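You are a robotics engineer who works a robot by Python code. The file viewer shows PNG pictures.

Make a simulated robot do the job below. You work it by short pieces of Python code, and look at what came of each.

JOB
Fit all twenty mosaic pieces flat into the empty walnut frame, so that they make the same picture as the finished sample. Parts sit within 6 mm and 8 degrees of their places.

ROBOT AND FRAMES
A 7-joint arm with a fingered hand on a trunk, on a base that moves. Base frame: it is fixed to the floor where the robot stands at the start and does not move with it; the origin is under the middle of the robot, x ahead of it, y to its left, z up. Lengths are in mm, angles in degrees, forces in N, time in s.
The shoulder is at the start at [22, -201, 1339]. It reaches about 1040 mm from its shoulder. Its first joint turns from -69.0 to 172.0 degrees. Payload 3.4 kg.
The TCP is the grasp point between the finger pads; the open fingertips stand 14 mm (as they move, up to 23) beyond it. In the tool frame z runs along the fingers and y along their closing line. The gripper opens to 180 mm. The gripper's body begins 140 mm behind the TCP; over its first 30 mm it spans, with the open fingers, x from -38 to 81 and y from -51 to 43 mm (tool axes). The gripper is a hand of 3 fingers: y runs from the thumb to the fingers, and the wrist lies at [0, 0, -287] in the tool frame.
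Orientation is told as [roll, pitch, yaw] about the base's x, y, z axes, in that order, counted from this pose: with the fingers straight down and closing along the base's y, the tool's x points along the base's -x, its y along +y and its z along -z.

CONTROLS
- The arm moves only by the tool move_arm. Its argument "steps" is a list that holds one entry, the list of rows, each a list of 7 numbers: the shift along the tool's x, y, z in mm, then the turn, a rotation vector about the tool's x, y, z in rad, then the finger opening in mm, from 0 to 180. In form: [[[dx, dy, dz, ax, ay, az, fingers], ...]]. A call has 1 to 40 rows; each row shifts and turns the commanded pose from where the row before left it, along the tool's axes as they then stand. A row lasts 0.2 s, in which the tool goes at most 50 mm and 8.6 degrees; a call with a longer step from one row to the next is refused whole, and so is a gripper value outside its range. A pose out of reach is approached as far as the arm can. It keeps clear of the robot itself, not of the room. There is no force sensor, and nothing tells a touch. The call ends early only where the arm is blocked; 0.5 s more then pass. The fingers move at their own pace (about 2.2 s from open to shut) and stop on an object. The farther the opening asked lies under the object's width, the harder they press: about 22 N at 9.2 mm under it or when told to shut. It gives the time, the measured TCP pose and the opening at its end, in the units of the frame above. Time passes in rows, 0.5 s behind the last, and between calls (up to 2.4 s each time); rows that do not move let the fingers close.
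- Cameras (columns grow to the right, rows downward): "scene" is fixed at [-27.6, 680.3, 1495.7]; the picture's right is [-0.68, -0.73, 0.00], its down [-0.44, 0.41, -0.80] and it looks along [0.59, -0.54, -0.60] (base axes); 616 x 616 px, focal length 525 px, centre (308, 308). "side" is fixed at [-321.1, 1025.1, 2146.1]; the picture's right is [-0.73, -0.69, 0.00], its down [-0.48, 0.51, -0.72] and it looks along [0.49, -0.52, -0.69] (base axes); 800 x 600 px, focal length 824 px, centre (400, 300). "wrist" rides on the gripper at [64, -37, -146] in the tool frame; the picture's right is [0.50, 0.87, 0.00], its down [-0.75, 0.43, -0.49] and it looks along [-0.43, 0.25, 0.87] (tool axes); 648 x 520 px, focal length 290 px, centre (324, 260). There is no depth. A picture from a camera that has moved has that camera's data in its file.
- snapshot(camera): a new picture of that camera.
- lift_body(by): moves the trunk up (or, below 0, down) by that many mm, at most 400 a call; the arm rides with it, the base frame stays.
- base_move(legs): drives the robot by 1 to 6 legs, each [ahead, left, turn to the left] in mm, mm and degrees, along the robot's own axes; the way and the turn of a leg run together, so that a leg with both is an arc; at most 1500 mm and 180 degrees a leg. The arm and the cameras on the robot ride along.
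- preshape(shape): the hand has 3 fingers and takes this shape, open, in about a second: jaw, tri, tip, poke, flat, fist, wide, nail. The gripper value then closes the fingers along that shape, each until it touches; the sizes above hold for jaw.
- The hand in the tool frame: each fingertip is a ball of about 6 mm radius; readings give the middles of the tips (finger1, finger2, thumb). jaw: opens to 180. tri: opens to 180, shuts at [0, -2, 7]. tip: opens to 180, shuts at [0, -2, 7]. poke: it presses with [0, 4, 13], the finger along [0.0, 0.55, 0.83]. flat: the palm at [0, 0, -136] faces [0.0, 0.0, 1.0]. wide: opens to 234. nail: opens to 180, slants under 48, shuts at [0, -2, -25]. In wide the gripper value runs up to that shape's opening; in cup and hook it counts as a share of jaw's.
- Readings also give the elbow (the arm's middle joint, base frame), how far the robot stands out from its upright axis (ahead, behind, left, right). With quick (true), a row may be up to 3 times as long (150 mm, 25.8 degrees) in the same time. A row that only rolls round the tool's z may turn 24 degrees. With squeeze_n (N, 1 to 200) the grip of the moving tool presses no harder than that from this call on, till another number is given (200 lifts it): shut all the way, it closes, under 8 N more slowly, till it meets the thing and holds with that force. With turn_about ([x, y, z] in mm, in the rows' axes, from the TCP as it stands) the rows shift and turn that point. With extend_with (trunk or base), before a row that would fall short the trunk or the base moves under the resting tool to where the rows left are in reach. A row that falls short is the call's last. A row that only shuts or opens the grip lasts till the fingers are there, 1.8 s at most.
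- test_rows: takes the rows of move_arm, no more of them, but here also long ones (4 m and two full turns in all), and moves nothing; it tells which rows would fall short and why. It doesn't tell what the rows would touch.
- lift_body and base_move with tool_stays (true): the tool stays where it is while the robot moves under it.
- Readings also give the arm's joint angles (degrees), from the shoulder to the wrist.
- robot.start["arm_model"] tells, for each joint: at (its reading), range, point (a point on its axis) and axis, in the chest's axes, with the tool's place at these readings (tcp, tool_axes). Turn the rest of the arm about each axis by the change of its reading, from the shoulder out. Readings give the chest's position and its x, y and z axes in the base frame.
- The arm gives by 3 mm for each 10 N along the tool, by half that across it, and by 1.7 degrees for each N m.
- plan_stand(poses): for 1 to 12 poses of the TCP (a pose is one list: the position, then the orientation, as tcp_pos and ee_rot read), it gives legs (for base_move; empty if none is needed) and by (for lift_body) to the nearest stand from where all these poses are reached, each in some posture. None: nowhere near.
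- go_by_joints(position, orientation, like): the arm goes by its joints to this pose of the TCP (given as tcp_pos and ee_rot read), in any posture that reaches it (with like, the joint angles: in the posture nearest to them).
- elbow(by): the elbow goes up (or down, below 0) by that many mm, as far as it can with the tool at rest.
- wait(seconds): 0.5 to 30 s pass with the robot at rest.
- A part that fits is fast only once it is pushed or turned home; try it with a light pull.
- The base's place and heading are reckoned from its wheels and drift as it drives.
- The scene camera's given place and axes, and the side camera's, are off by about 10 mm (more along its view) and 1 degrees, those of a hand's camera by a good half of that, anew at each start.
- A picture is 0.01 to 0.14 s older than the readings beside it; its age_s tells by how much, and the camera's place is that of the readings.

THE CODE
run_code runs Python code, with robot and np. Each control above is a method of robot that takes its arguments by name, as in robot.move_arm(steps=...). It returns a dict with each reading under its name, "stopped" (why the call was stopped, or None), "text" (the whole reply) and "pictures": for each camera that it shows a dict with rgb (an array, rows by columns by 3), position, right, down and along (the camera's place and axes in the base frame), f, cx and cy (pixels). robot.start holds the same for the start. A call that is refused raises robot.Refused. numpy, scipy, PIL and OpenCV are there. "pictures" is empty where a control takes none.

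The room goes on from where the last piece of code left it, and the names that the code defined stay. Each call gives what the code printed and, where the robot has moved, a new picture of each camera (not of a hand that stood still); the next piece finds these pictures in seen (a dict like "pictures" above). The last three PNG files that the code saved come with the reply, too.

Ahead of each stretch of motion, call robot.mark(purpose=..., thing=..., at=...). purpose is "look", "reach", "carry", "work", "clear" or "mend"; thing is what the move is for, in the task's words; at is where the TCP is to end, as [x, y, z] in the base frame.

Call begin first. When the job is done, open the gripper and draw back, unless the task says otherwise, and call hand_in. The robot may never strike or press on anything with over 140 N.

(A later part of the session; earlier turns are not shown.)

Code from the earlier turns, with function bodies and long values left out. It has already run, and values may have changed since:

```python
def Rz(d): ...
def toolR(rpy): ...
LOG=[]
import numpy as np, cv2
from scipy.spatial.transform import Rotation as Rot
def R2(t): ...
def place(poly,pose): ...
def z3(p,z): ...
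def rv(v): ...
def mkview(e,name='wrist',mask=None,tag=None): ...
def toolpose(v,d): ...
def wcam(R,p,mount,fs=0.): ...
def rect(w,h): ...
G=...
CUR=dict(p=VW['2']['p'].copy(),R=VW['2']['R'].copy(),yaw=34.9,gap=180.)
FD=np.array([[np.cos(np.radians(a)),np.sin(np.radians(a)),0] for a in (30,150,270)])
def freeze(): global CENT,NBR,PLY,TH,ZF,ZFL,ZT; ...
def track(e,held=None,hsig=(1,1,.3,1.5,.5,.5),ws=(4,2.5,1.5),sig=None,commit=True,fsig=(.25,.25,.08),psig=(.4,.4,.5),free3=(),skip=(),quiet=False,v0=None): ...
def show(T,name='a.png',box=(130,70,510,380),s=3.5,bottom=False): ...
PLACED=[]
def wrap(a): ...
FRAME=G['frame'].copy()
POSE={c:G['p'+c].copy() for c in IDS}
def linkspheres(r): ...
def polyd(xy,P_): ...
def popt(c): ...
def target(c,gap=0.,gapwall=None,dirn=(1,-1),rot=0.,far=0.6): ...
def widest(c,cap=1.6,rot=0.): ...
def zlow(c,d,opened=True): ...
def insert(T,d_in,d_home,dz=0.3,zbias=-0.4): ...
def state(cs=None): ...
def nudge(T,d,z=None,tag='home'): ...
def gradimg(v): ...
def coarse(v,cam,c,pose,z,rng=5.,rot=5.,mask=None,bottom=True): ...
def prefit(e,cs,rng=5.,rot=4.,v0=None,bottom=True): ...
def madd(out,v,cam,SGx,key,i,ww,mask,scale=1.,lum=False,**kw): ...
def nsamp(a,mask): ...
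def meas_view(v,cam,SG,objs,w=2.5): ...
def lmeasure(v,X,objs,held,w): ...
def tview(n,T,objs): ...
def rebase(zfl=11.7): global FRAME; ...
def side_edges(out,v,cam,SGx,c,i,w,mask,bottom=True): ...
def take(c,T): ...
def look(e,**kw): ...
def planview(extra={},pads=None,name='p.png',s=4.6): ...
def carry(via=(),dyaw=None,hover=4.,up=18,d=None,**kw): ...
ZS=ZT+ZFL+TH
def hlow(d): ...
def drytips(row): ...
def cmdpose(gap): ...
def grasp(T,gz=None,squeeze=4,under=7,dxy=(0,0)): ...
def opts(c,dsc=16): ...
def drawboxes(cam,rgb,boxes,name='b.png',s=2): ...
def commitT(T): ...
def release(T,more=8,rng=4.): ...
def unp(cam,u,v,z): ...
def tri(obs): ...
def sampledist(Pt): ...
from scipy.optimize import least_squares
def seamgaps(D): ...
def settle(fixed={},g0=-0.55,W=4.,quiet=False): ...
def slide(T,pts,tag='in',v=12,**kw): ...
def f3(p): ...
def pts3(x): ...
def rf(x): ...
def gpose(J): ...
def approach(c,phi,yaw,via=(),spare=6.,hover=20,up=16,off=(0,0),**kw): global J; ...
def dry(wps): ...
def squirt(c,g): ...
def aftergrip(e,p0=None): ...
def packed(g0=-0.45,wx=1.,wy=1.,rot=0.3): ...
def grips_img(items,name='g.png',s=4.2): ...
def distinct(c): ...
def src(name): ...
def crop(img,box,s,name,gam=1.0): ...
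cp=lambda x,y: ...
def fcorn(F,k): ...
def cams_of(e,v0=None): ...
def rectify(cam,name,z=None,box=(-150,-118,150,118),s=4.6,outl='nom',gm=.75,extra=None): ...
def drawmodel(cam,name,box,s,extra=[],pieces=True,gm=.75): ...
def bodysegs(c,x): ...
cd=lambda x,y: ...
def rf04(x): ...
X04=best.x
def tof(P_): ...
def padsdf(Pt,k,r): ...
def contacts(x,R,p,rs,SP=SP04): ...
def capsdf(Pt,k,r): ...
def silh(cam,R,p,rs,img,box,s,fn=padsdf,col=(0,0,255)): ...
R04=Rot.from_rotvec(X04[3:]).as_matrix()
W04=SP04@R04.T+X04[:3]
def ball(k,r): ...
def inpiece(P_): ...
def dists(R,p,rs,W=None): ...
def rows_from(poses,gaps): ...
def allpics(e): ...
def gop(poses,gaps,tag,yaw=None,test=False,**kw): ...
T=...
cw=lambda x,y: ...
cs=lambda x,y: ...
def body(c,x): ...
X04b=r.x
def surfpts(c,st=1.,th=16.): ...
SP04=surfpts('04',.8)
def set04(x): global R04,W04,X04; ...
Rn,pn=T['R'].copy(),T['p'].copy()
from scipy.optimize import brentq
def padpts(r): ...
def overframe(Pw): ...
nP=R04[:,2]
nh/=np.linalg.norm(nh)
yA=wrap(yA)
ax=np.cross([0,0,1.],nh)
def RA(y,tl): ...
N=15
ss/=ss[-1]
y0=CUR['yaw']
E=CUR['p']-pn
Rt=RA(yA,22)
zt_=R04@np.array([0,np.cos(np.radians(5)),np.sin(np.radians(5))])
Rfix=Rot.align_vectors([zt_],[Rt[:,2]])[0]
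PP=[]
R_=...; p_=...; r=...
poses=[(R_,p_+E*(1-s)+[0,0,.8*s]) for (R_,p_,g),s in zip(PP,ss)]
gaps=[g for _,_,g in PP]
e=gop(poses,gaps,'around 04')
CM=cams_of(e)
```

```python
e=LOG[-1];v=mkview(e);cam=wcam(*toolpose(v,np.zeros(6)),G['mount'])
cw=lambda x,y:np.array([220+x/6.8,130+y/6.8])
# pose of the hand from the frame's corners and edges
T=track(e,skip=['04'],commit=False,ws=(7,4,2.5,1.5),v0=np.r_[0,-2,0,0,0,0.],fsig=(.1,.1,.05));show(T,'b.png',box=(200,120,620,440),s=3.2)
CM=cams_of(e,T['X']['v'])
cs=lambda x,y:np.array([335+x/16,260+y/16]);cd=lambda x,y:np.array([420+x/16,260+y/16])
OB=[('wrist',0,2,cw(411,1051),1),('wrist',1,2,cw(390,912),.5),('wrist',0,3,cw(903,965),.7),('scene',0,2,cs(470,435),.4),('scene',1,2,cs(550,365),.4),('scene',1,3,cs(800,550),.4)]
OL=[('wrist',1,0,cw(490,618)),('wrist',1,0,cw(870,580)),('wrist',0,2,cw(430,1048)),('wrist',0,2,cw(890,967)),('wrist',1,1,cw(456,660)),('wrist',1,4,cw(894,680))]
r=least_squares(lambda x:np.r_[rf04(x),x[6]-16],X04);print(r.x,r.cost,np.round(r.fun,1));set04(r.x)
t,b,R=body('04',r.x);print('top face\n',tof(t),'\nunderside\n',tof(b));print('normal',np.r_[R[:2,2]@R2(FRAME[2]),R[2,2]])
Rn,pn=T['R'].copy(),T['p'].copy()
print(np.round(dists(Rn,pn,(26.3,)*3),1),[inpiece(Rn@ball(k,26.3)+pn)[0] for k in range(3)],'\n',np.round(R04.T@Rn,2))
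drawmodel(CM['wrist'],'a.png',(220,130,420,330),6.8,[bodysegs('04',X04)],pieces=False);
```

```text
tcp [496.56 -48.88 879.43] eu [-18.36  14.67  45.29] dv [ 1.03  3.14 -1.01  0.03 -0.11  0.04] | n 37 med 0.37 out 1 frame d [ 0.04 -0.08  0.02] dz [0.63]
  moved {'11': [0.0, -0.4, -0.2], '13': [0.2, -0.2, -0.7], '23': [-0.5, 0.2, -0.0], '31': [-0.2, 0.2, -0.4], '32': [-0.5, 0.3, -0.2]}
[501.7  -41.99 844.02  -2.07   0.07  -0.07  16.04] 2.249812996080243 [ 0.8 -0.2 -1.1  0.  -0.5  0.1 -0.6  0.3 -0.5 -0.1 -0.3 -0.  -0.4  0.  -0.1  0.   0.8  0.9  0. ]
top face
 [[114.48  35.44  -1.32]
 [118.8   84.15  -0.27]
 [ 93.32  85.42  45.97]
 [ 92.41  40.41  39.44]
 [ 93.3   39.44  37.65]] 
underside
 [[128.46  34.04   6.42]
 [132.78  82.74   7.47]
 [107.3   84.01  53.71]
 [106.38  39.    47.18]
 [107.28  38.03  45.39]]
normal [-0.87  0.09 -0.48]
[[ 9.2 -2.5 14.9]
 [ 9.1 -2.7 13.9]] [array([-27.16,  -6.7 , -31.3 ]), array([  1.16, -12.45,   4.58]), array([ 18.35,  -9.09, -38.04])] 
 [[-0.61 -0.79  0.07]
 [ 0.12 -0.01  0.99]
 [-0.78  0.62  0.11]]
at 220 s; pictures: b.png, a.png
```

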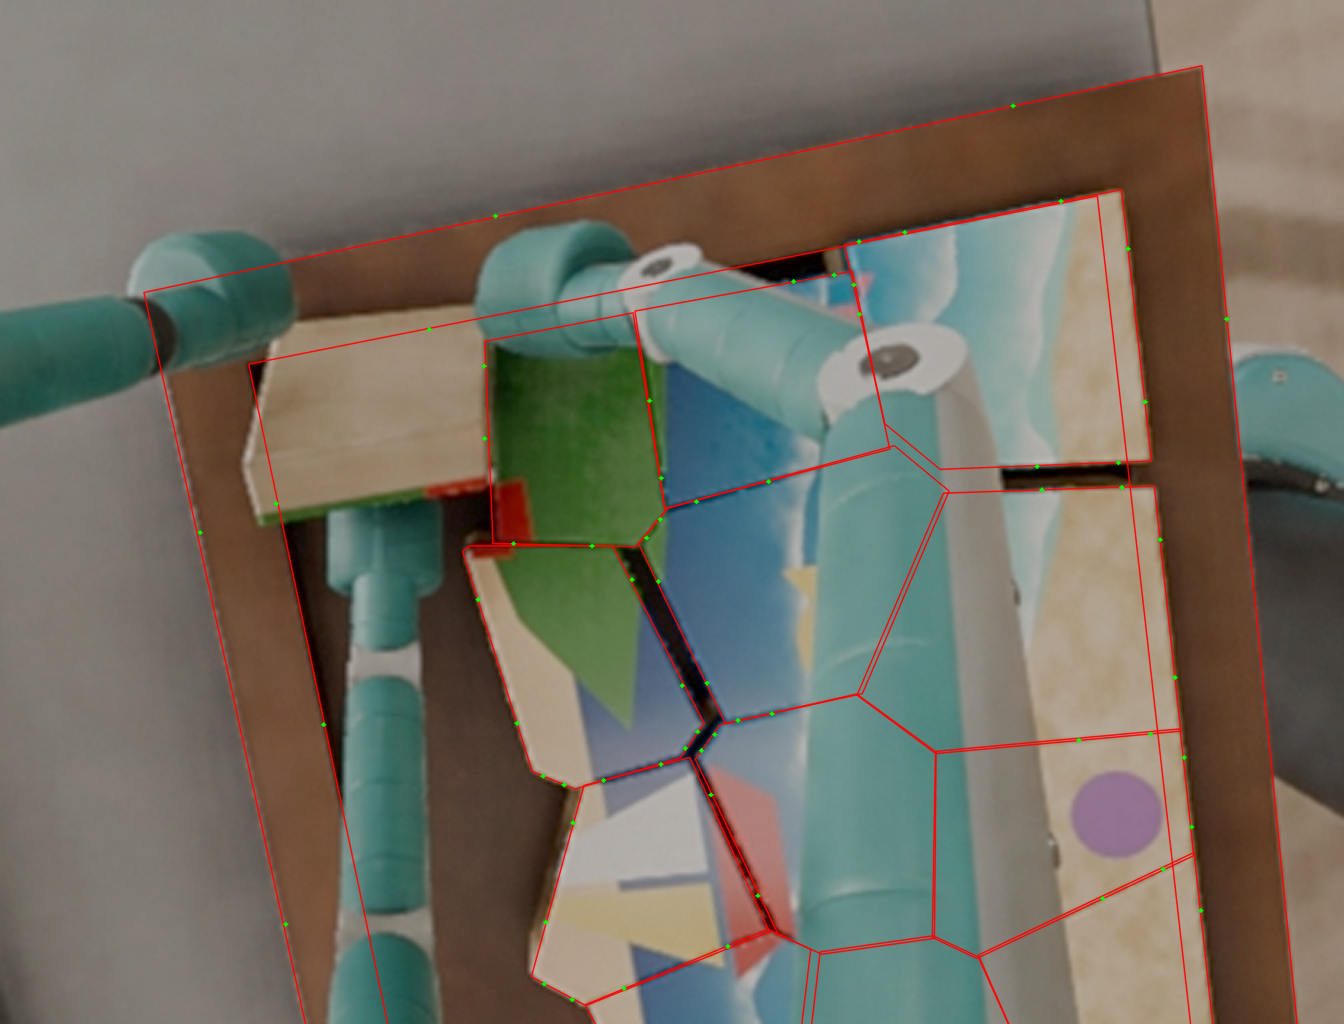

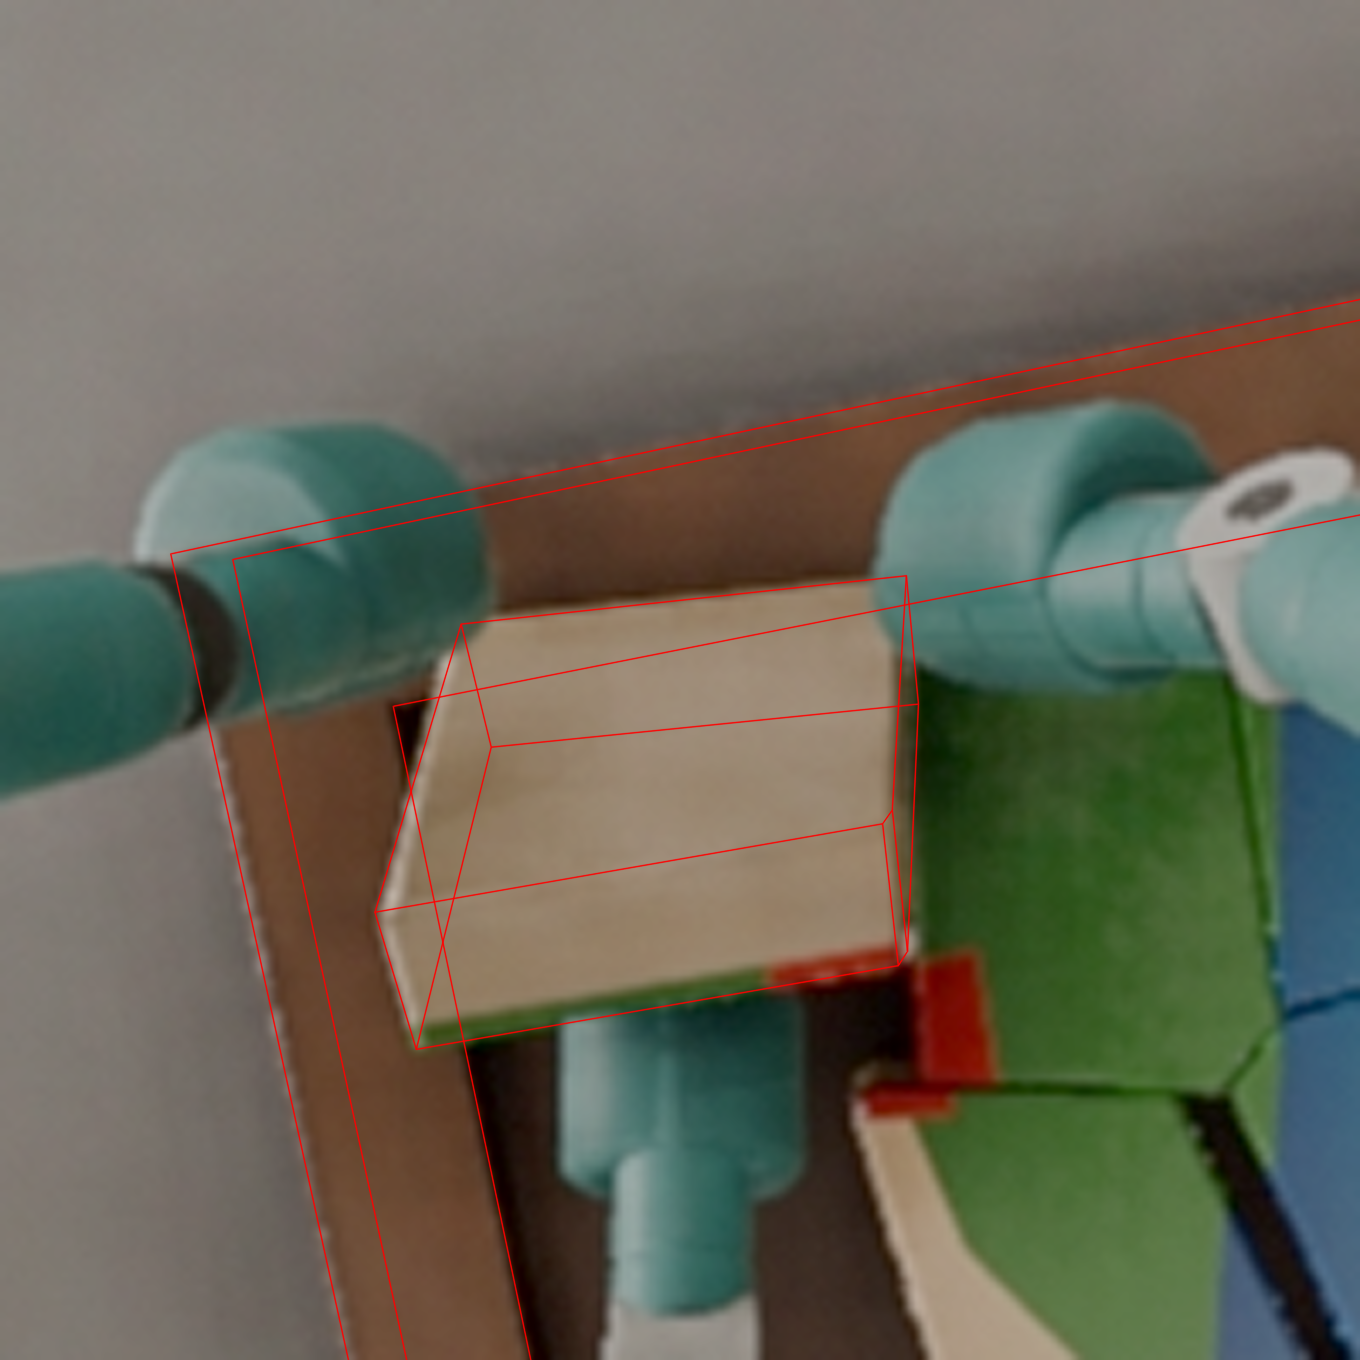

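```python
zt_=R04@np.array([0,np.cos(np.radians(4)),np.sin(np.radians(4))]);u2=R04[:,2]-zt_*(R04[:,2]@zt_);u2/=np.linalg.norm(u2)
Rg=Rot.align_vectors([zt_,u2],[[0,0,1.],FD[1]])[0].as_matrix();dR=Rot.from_matrix(Rg@Rn.T).as_rotvec();print(np.degrees(dR))
b0=inpiece(Rn@ball(1,26.3)+pn)[0];bE=np.array([1.8,-10.5,b0[2]-0.2]);poses=[];gaps=[]
for s,g in zip((.25,.55,.85,1.),(36.5,32,27.5,24)):
    Rd=Rot.from_rotvec(dR*s).as_matrix();r=g/2+6;p_=R04@(b0+(bE-b0)*s)+X04[:3]-Rd@Rn@ball(1,r)
    poses.append((Rd@CUR['R'],CUR['p']+p_-pn));gaps.append(g);print(np.round(dists(Rd@Rn,p_,(r,)*3),1).tolist(),[inpiece(Rd@Rn@ball(k,r)+p_)[0] for k in range(3)])
poses.append(poses[-1]);gaps.append(12.)
robot.mark(purpose='mend',thing='mosaic piece (lighthouse), tipped on edge',at=[float(x) for x in poses[-1][1]])
e=gop(poses,gaps,'pinch 04',squeeze_n=8)
crop(e['pics']['wrist']['rgb'],(220,130,420,330),6.8,'a.png',.7);crop(e['pics']['scene']['rgb'],(335,260,415,330),16,'b.png',.8)
```

```text
[-1.88  6.98  5.73]
[[6.6, -2.6, 11.1], [6.0, -2.9, 9.8]] [array([-23.67,  -7.35, -29.57]), array([  1.32, -11.96,   4.53]), array([ 18.57,  -9.03, -34.23])]
[[4.4, -2.6, 7.0], [2.7, -3.2, 5.3]] [array([-19.87,  -7.94, -27.51]), array([  1.51, -11.38,   4.47]), array([ 18.66,  -8.87, -30.05])]
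[[2.1, -2.7, 2.9], [-0.2, -3.4, 0.8]] [array([-16.29,  -8.37, -25.2 ]), array([  1.7 , -10.79,   4.41]), array([ 18.43,  -8.65, -25.95])]
[[-0.1, -2.7, -0.1], [-2.2, -3.4, -2.2]] [array([-14.05,  -8.59, -23.01]), array([  1.8 , -10.5 ,   4.38]), array([ 17.65,  -8.59, -23.01])]
94 pinch 04 t 221.5 pos [501.7, -46.4, 875.4] rot [-13.7, 21.0, 52.5] gap 22.3 stopped None q [64.5, 86.2, -94.0, 119.1, -113.9, 89.5, 108.2]
   rows 5 cmd [502.77 -45.13 877.04] 52.5 err [-1.07 -1.27 -1.64] tips [[9.7, 3.1, 4.8], [-15.3, 9.9, 7.1], [0.2, -13.1, 5.3]]
at 222 s; pictures: scene, wrist, side, a.png, b.png
```

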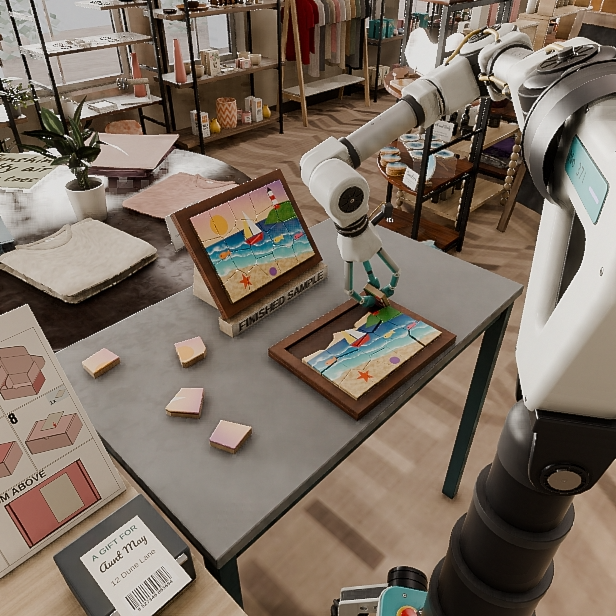

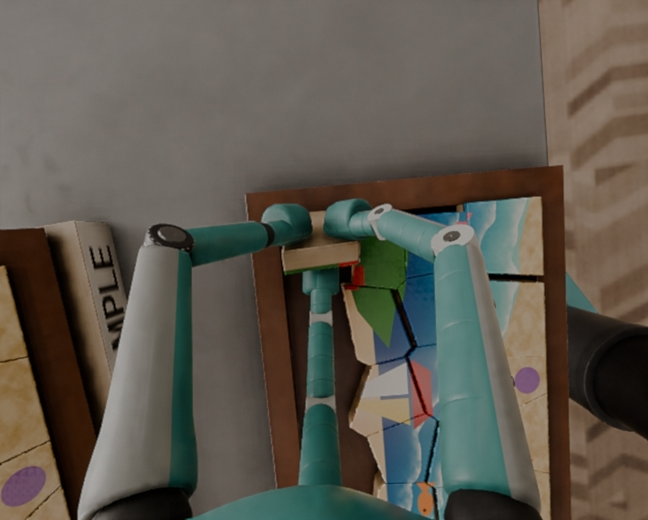

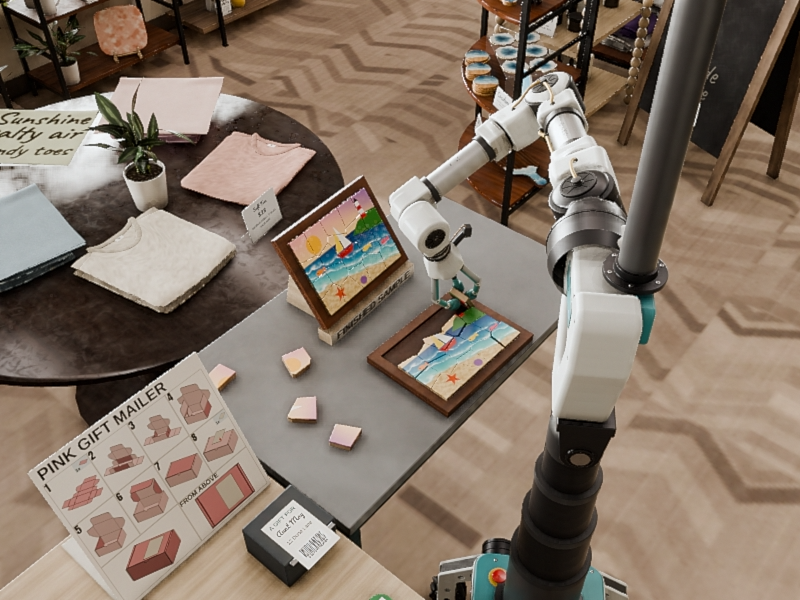

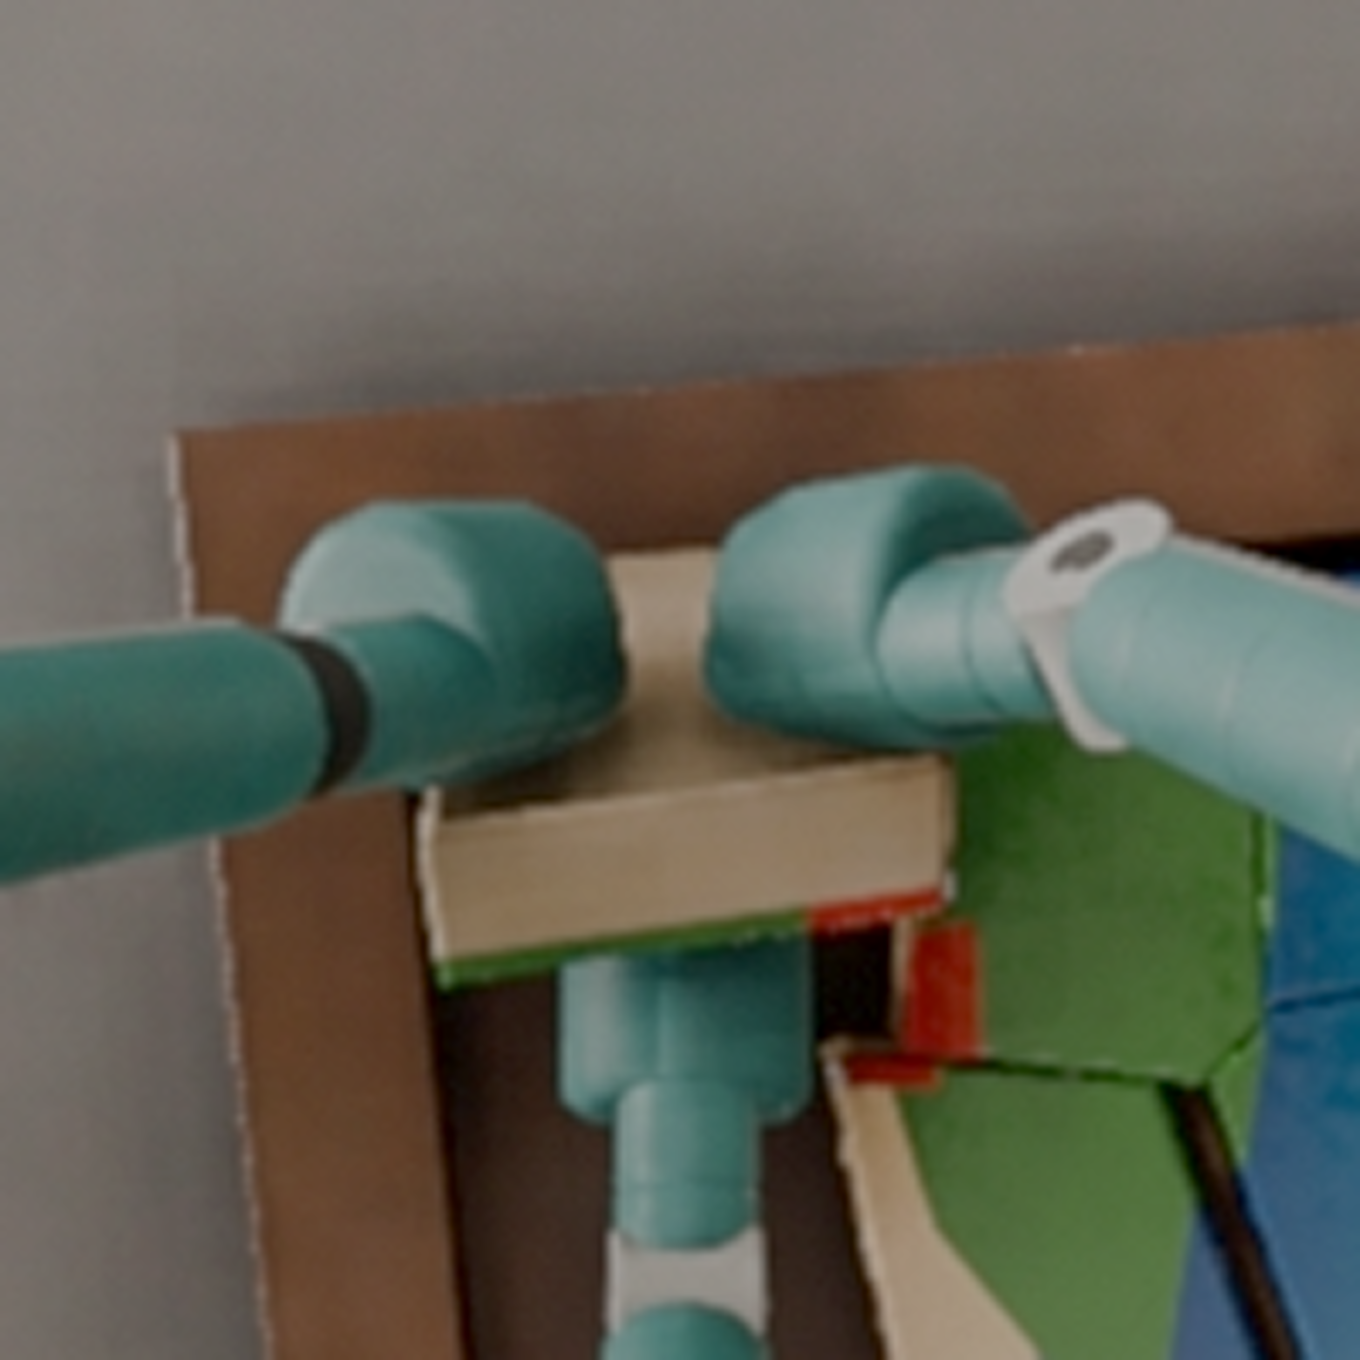

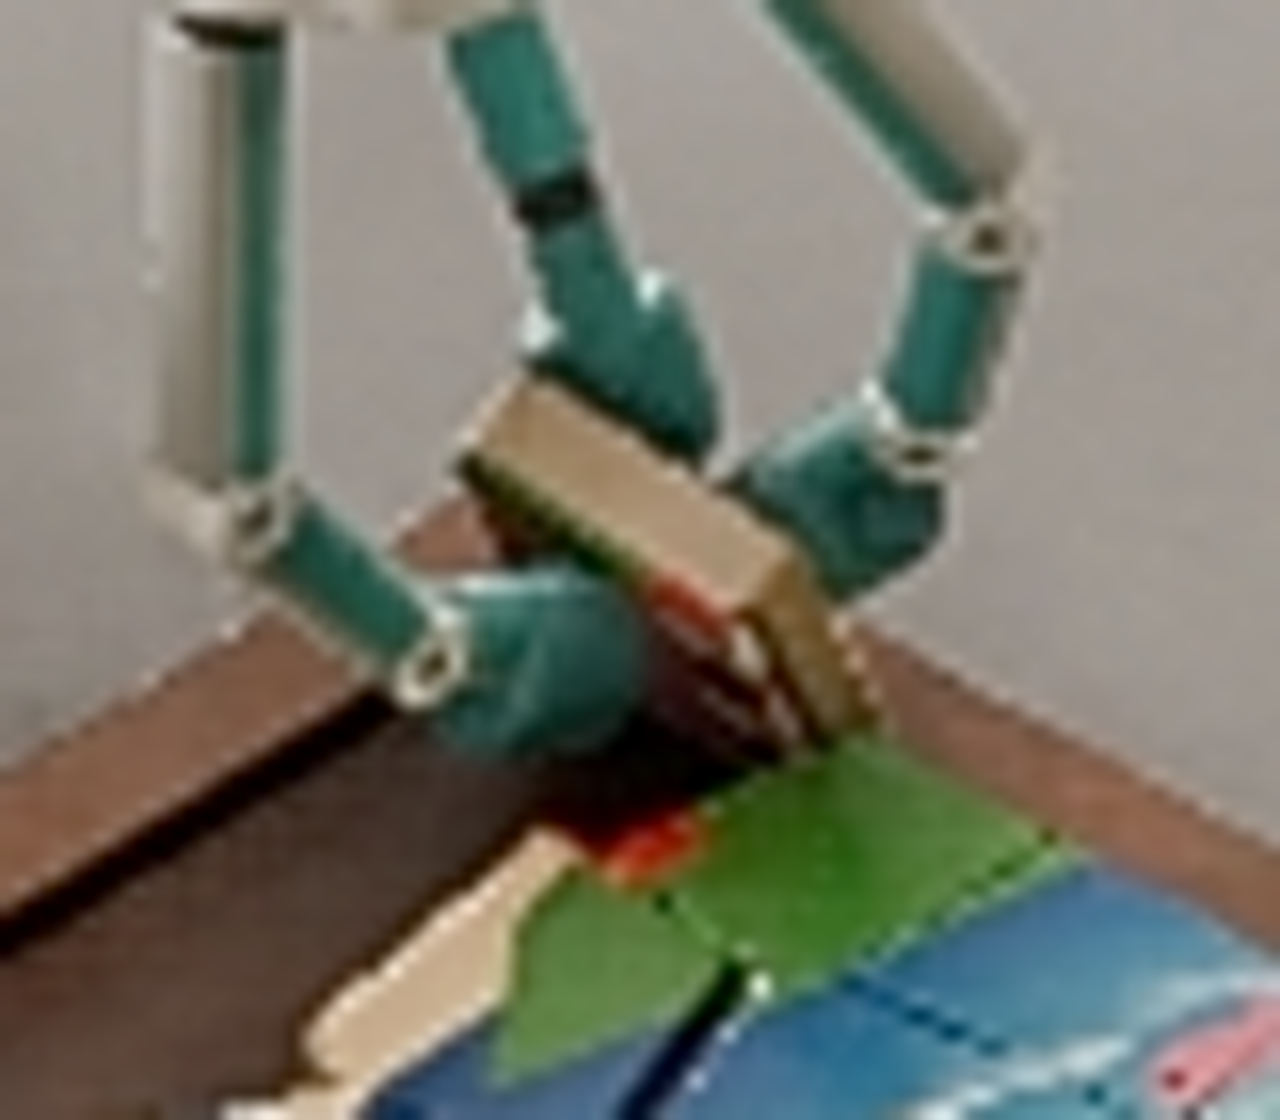

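```python
Rc,pc_=CUR['R'],CUR['p'];dirn=-Rc[:,2]+np.array([0.12,0,0.15]);dirn/=np.linalg.norm(dirn)
poses=[(Rc,pc_+dirn*d+np.array([0,0,z])) for d,z in ((4,0),(12,0),(22,4),(28,12))]
robot.mark(purpose='mend',thing='mosaic piece (lighthouse): lift it out to lay it face up',at=[float(x) for x in poses[-1][1]])
e=gop(poses,[12.]*4,'lift 04')
crop(e['pics']['wrist']['rgb'],(220,130,420,330),6.8,'a.png',.7);crop(e['pics']['scene']['rgb'],(320,240,410,330),14,'b.png',.8);crop(e['pics']['side']['rgb'],(410,240,500,330),14,'c.png',.8);print(e['elbow'],e['finger_gap'])
```

```text
95 lift 04 t 222.9 pos [506.0, -36.0, 914.1] rot [-13.7, 21.0, 52.5] gap 23.9 stopped None q [67.0, 87.1, -90.5, 121.4, -110.7, 94.7, 107.5]
   rows 4 cmd [506.14 -34.83 914.86] 52.5 err [-0.14 -1.17 -0.76] tips [[9.5, 1.7, 4.0], [-15.3, 9.9, 7.1], [0.7, -11.8, 3.9]]
[436.1, -234.4, 1312.1] 23.9
at 223 s; pictures: scene, wrist, side, a.png, b.png, c.png
```

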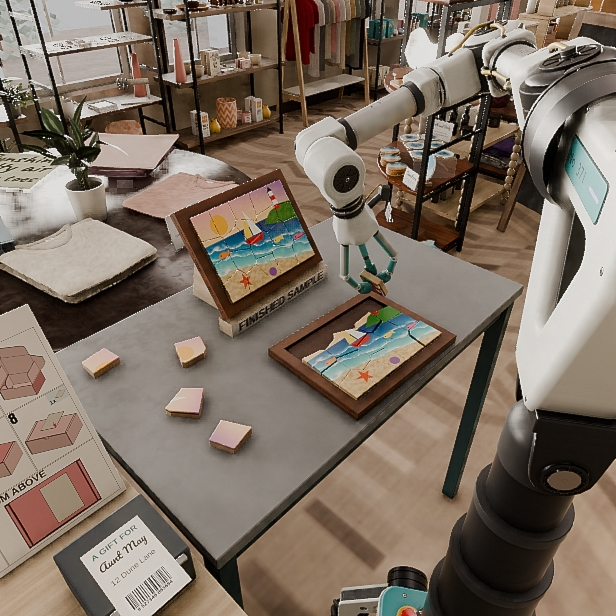

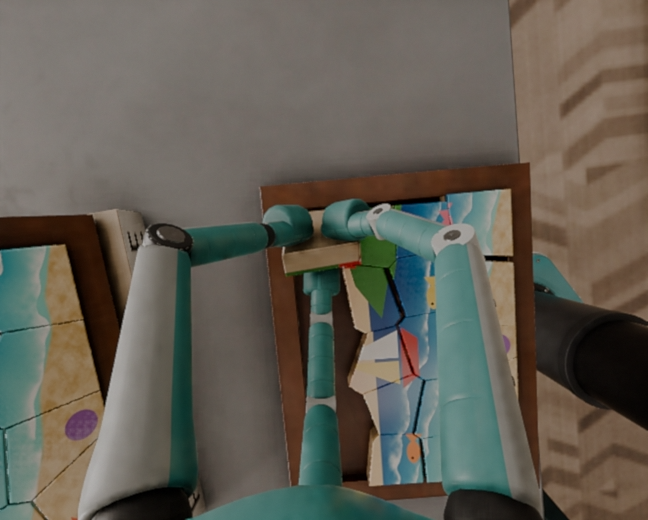

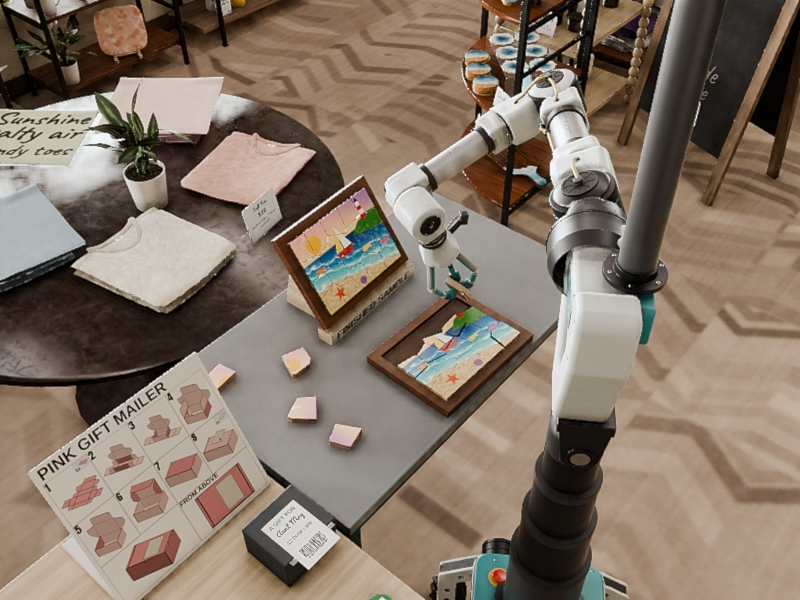

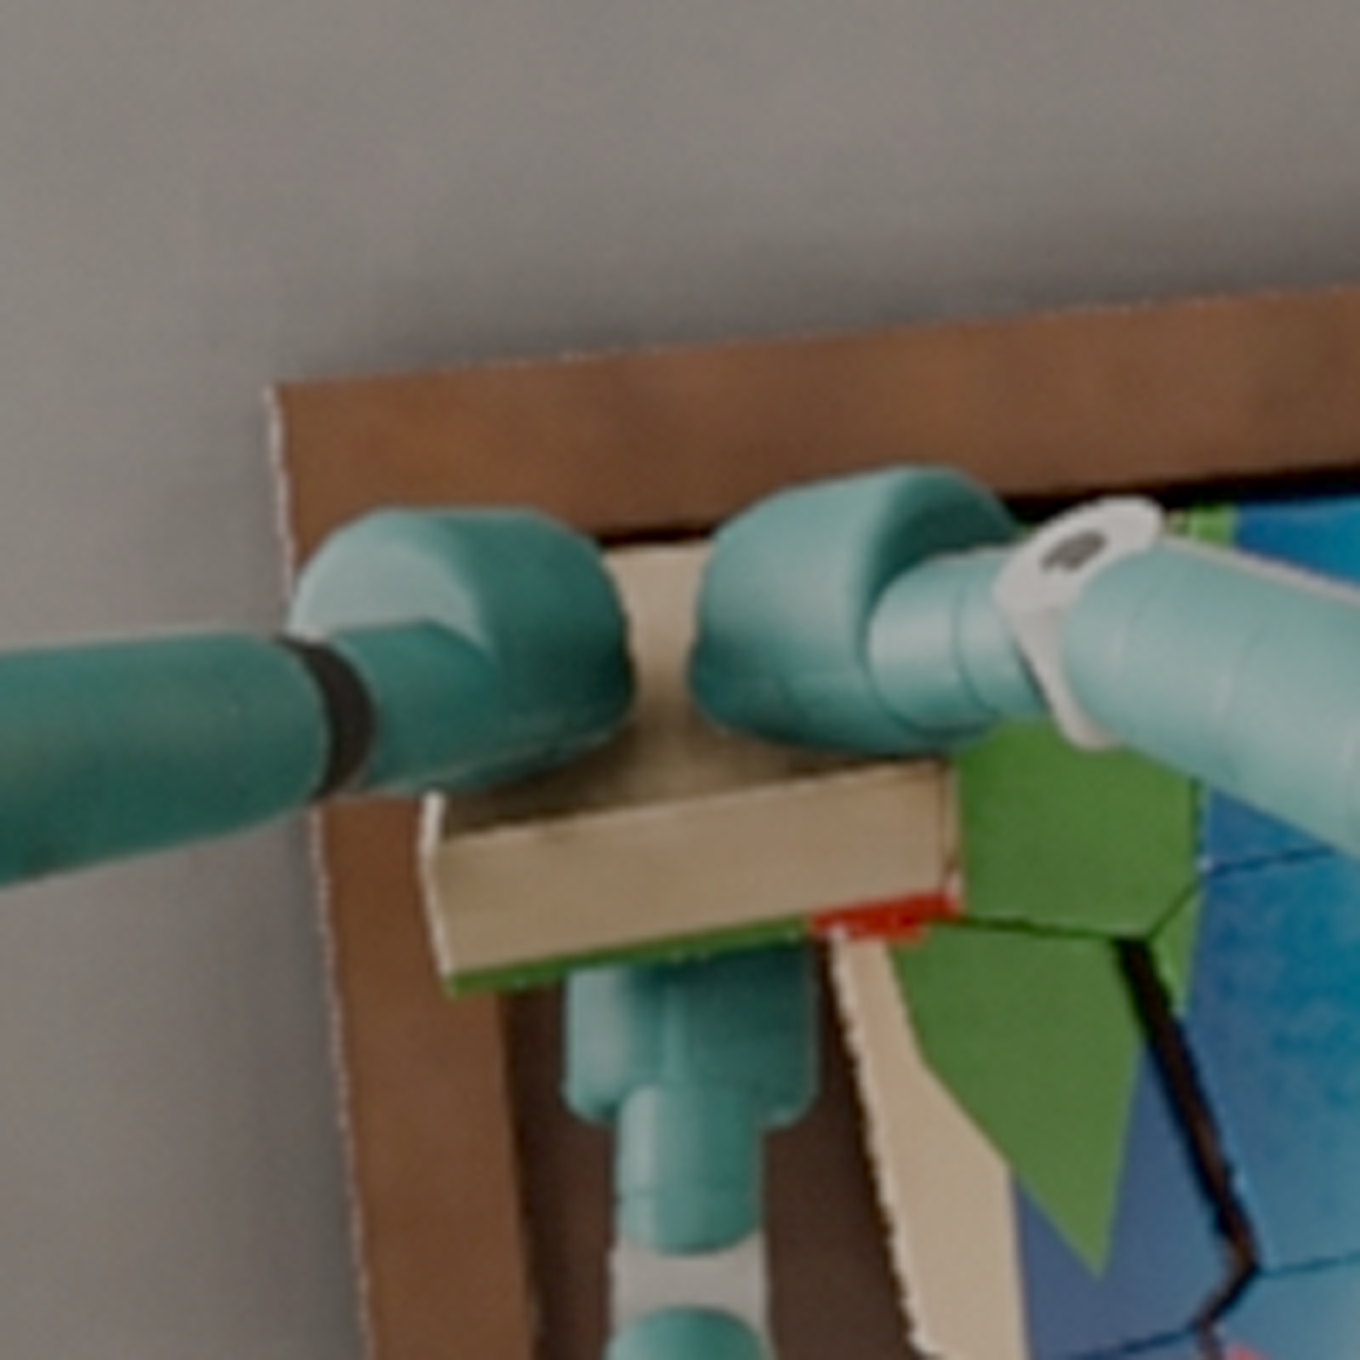

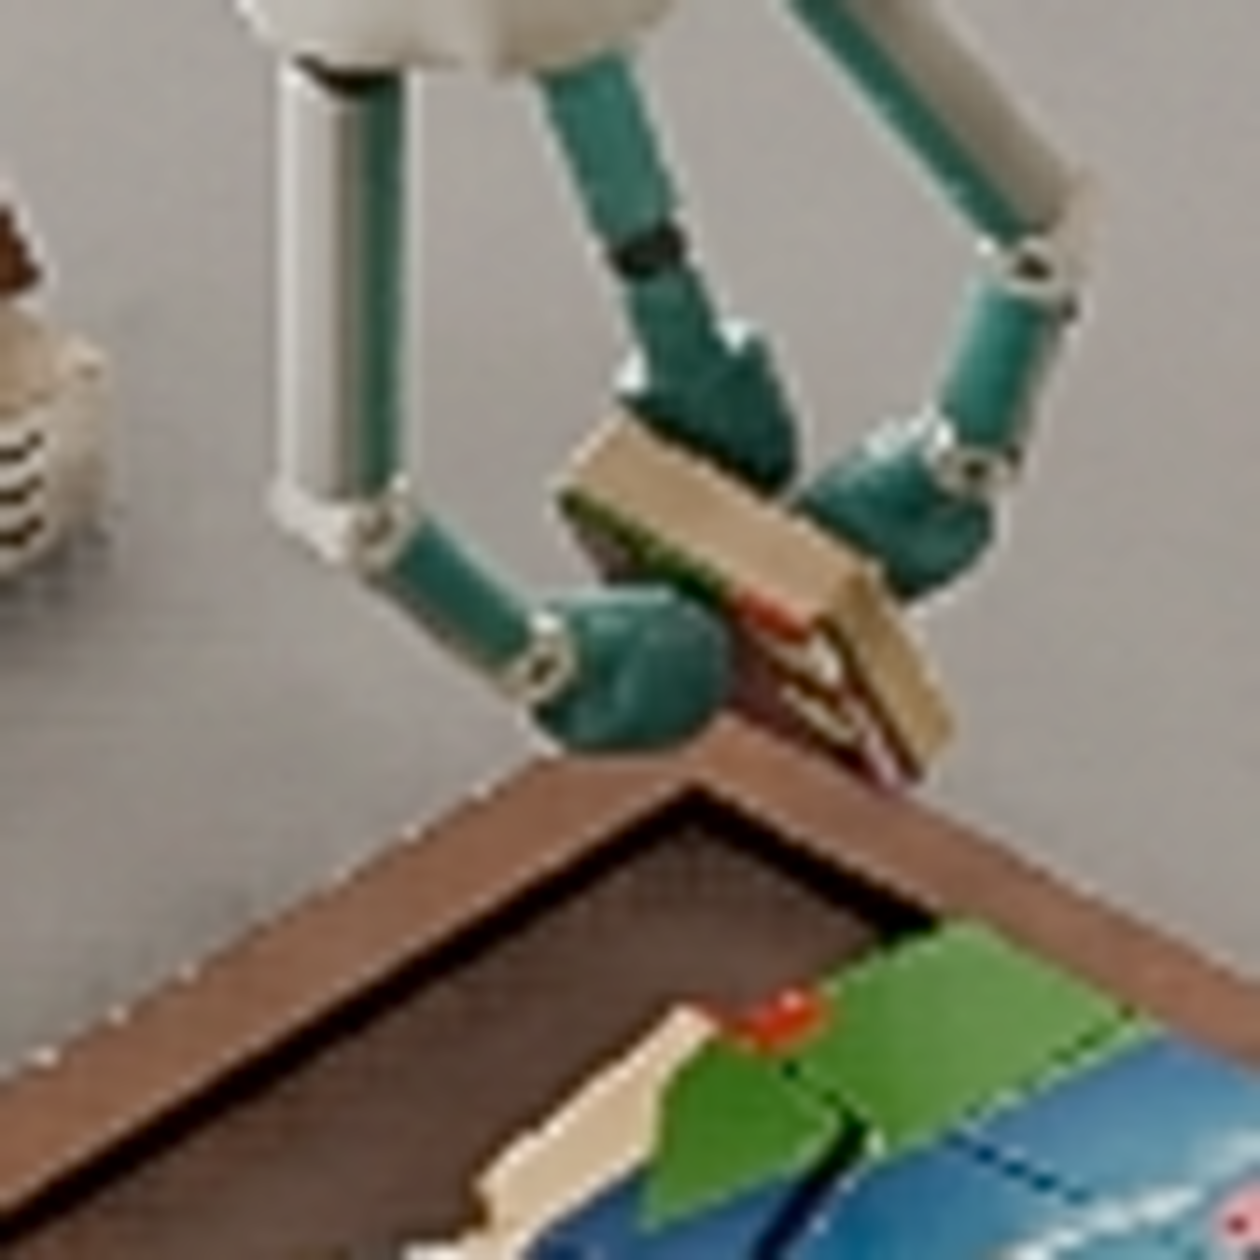

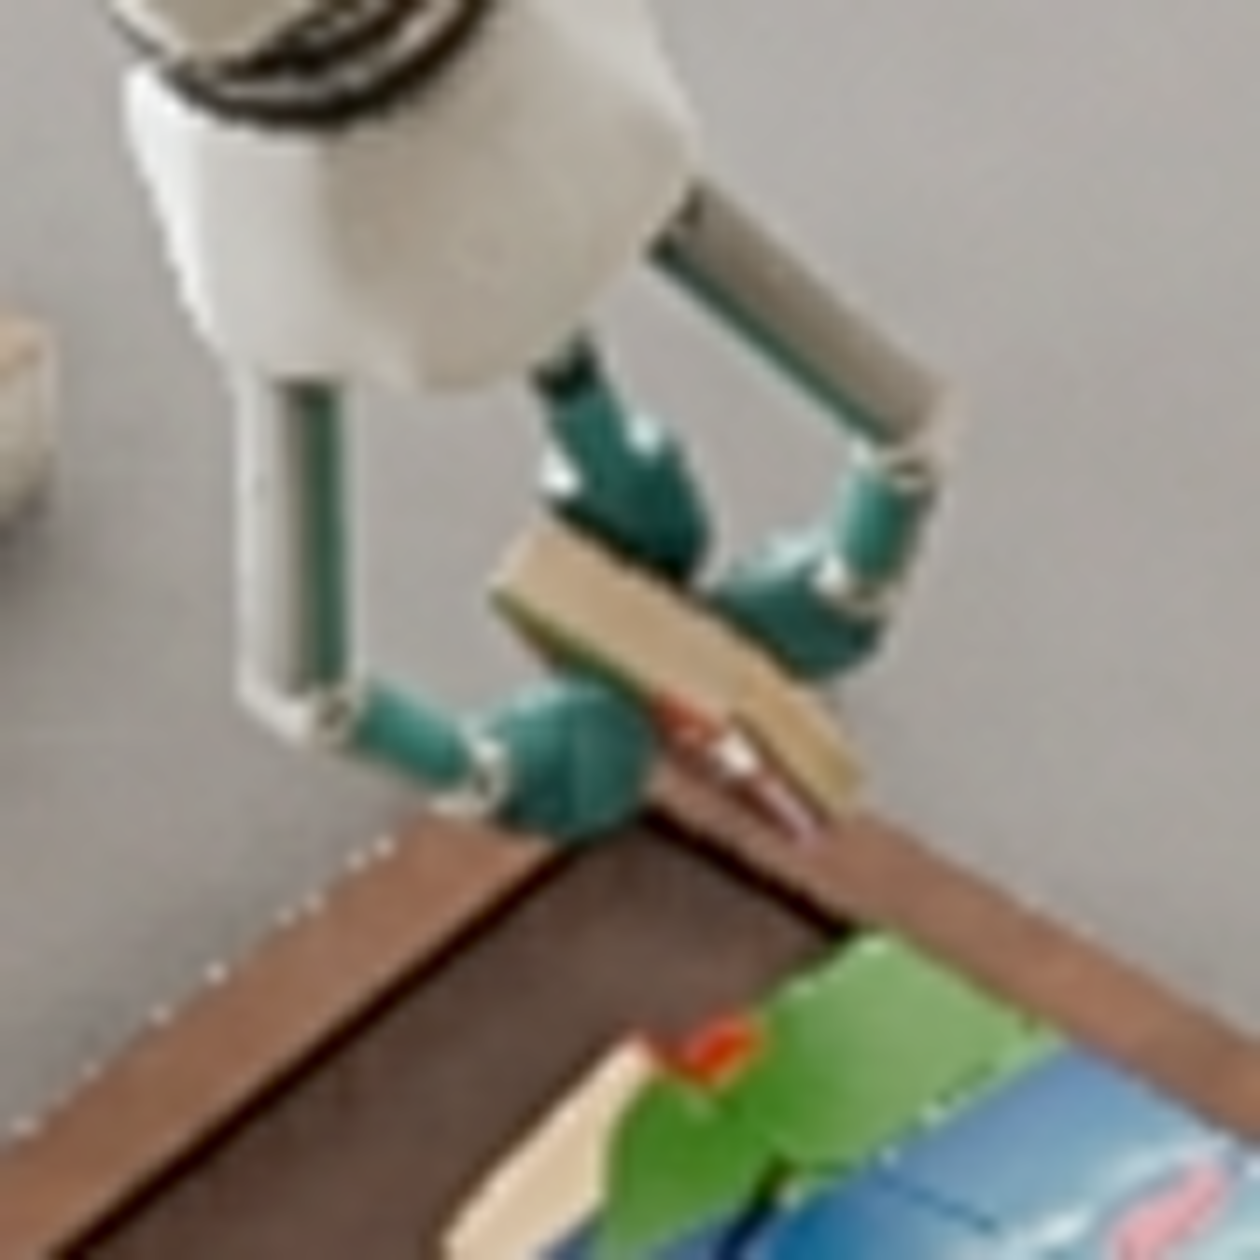

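```python
e=LOG[-1]
T=track(e,skip=['04'],commit=False,ws=(7,4,2.5,1.5),v0=np.r_[1,3,-1,0,0,0.],fsig=(.1,.1,.05));CM=cams_of(e,T['X']['v'])
cw=lambda x,y:np.array([220+x/6.8,130+y/6.8]);cs=lambda x,y:np.array([320+x/14,240+y/14]);cd=lambda x,y:np.array([410+x/14,240+y/14])
OB=[('wrist',0,2,cw(449,997),1),('wrist',1,2,cw(432,843),1),('wrist',1,3,cw(940,757),1),('wrist',0,3,cw(952,915),1),
    ('scene',0,2,cs(557,492),.7),('scene',1,2,cs(620,420),.7),('scene',1,3,cs(868,568),.7),('scene',1,0,cs(955,735),.7),('scene',0,0,cs(897,790),.7),('side',0,2,cd(490,595),.5),('side',1,0,cd(865,775),.5),('side',0,0,cd(805,840),.5)]
OL=[('wrist',1,0,cw(620,548)),('wrist',1,0,cw(700,543))]
r=least_squares(lambda x:np.r_[rf04(x),x[6]-16],X04+[5,10,38,0,0,0,0]);print(r.x,r.cost,np.round(r.fun,1));set04(r.x)
Rn,pn=T['R'].copy(),T['p'].copy();HR=Rn.T@R04;Hp=Rn.T@(X04[:3]-pn);print('piece axes in tool\n',np.round(HR,2),Hp,[inpiece(Rn@ball(k,rr)+pn)[0] for k,rr in enumerate((10,18,12))])
print('lean now',np.degrees(np.arcsin(R04[2,2])),'lean in tool',np.degrees(np.arcsin(HR[2,2])))
drawmodel(CM['wrist'],'a.png',(220,130,420,330),6.8,[bodysegs('04',X04)],pieces=False);drawmodel(CM['scene'],'b.png',(320,240,410,330),14,[bodysegs('04',X04)],pieces=False)
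def laypose(xy,th,incl,h=0.):
    """tool pose with the piece standing on its T edge (underside) at xy, heading th, its face incl degrees from flat"""
    Rp=Rz(th)@rv([-incl,0,0]);edge=np.array([0.8,25.5,-16.]);pp=np.r_[xy,ZT+h]-Rp@edge;Rt=Rp@HR.T;return Rt,pp-Rt@Hp
for xy,th in (((520,-140),0),((530,-140),-20),((540,-150),-40),((560,-150),-60)):
    for incl in (50,40):
        Rt,pt=laypose(xy,th,incl);row=[[float(x) for x in (*(CUR['R'].T@(pt-CUR['p'])),*Rot.from_matrix(CUR['R'].T@Rt).as_rotvec(),12)]]
        ls=linkspheres(20);low=((ls[:,:3]@Rt.T+pt)[:,2]-ls[:,3]).min()-ZT
        print(xy,th,incl,'tilt',np.degrees(np.arccos(-Rt[2,2])).round(),'pads',[float(round((q@Rt.T+pt)[:,2].min()-ZT,1)) for q in padpts(20)],'links',round(low,1),'wrist',np.round(pt-287*Rt[:,2]),robot.test_rows(steps=[row])['text'][:200].split('\n')[0])
```

```text
tcp [506.68 -30.79 912.83] eu [-13.89  20.82  52.5 ] dv [ 1.13  4.58 -1.3   0.06 -0.19  0.09] | n 40 med 0.38 out 1 frame d [ 0.02 -0.04 -0.  ] dz [0.26]
  moved {'10': [0.7, -0.6, -0.3], '31': [-0.4, -0.0, -0.3], '32': [-0.4, -0.0, -0.2]}
[504.33 -30.17 882.34  -2.11  -0.02  -0.03  16.26] 3.921500276623267 [ 0.4 -0.1 -1.   0.3  1.4  0.3 -0.6 -0.7 -0.6 -0.  -0.3 -0.6 -0.2 -0.3  0.1 -0.1 -0.4  1.3 -0.4 -0.   0.   0.1  0.1  0.7 -0.1  0.2  0.3]
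piece axes in tool
 [[-0.56  0.06 -0.83]
 [-0.83 -0.1   0.55]
 [-0.05  0.99  0.11]] [-9.97  9.1  27.45] [array([ -6.85,  -7.54, -18.77]), array([ 3.67, -9.46,  3.93]), array([ 12.58,  -6.39, -21.02])]
lean now -30.915454609070757 lean in tool 6.068873104001252
(520, -140) 0 50 tilt 46.0 pads [7.3, 34.1, 3.5] links 8.7 wrist [ 536. -380. 1049.] every row is in reach
(520, -140) 0 40 tilt 56.0 pads [1.9, 32.1, -1.7] links 1.8 wrist [ 536. -417. 1004.] every row is in reach
(530, -140) -20 50 tilt 46.0 pads [7.3, 34.1, 3.5] links 8.7 wrist [ 463. -371. 1049.] every row is in reach
(530, -140) -20 40 tilt 56.0 pads [1.9, 32.1, -1.7] links 1.8 wrist [ 450. -406. 1004.] every row is in reach
(540, -150) -40 50 tilt 46.0 pads [7.3, 34.1, 3.5] links 8.7 wrist [ 398. -344. 1049.] every row is in reach
(540, -150) -40 40 tilt 56.0 pads [1.9, 32.1, -1.7] links 1.8 wrist [ 374. -373. 1004.] every row is in reach
(560, -150) -60 50 tilt 46.0 pads [7.3, 34.1, 3.5] links 8.7 wrist [ 360. -283. 1049.] every row is in reach
(560, -150) -60 40 tilt 56.0 pads [1.9, 32.1, -1.7] links 1.8 wrist [ 328. -302. 1004.] every row is in reach
at 223 s; pictures: scene, wrist, side, a.png, b.png
```

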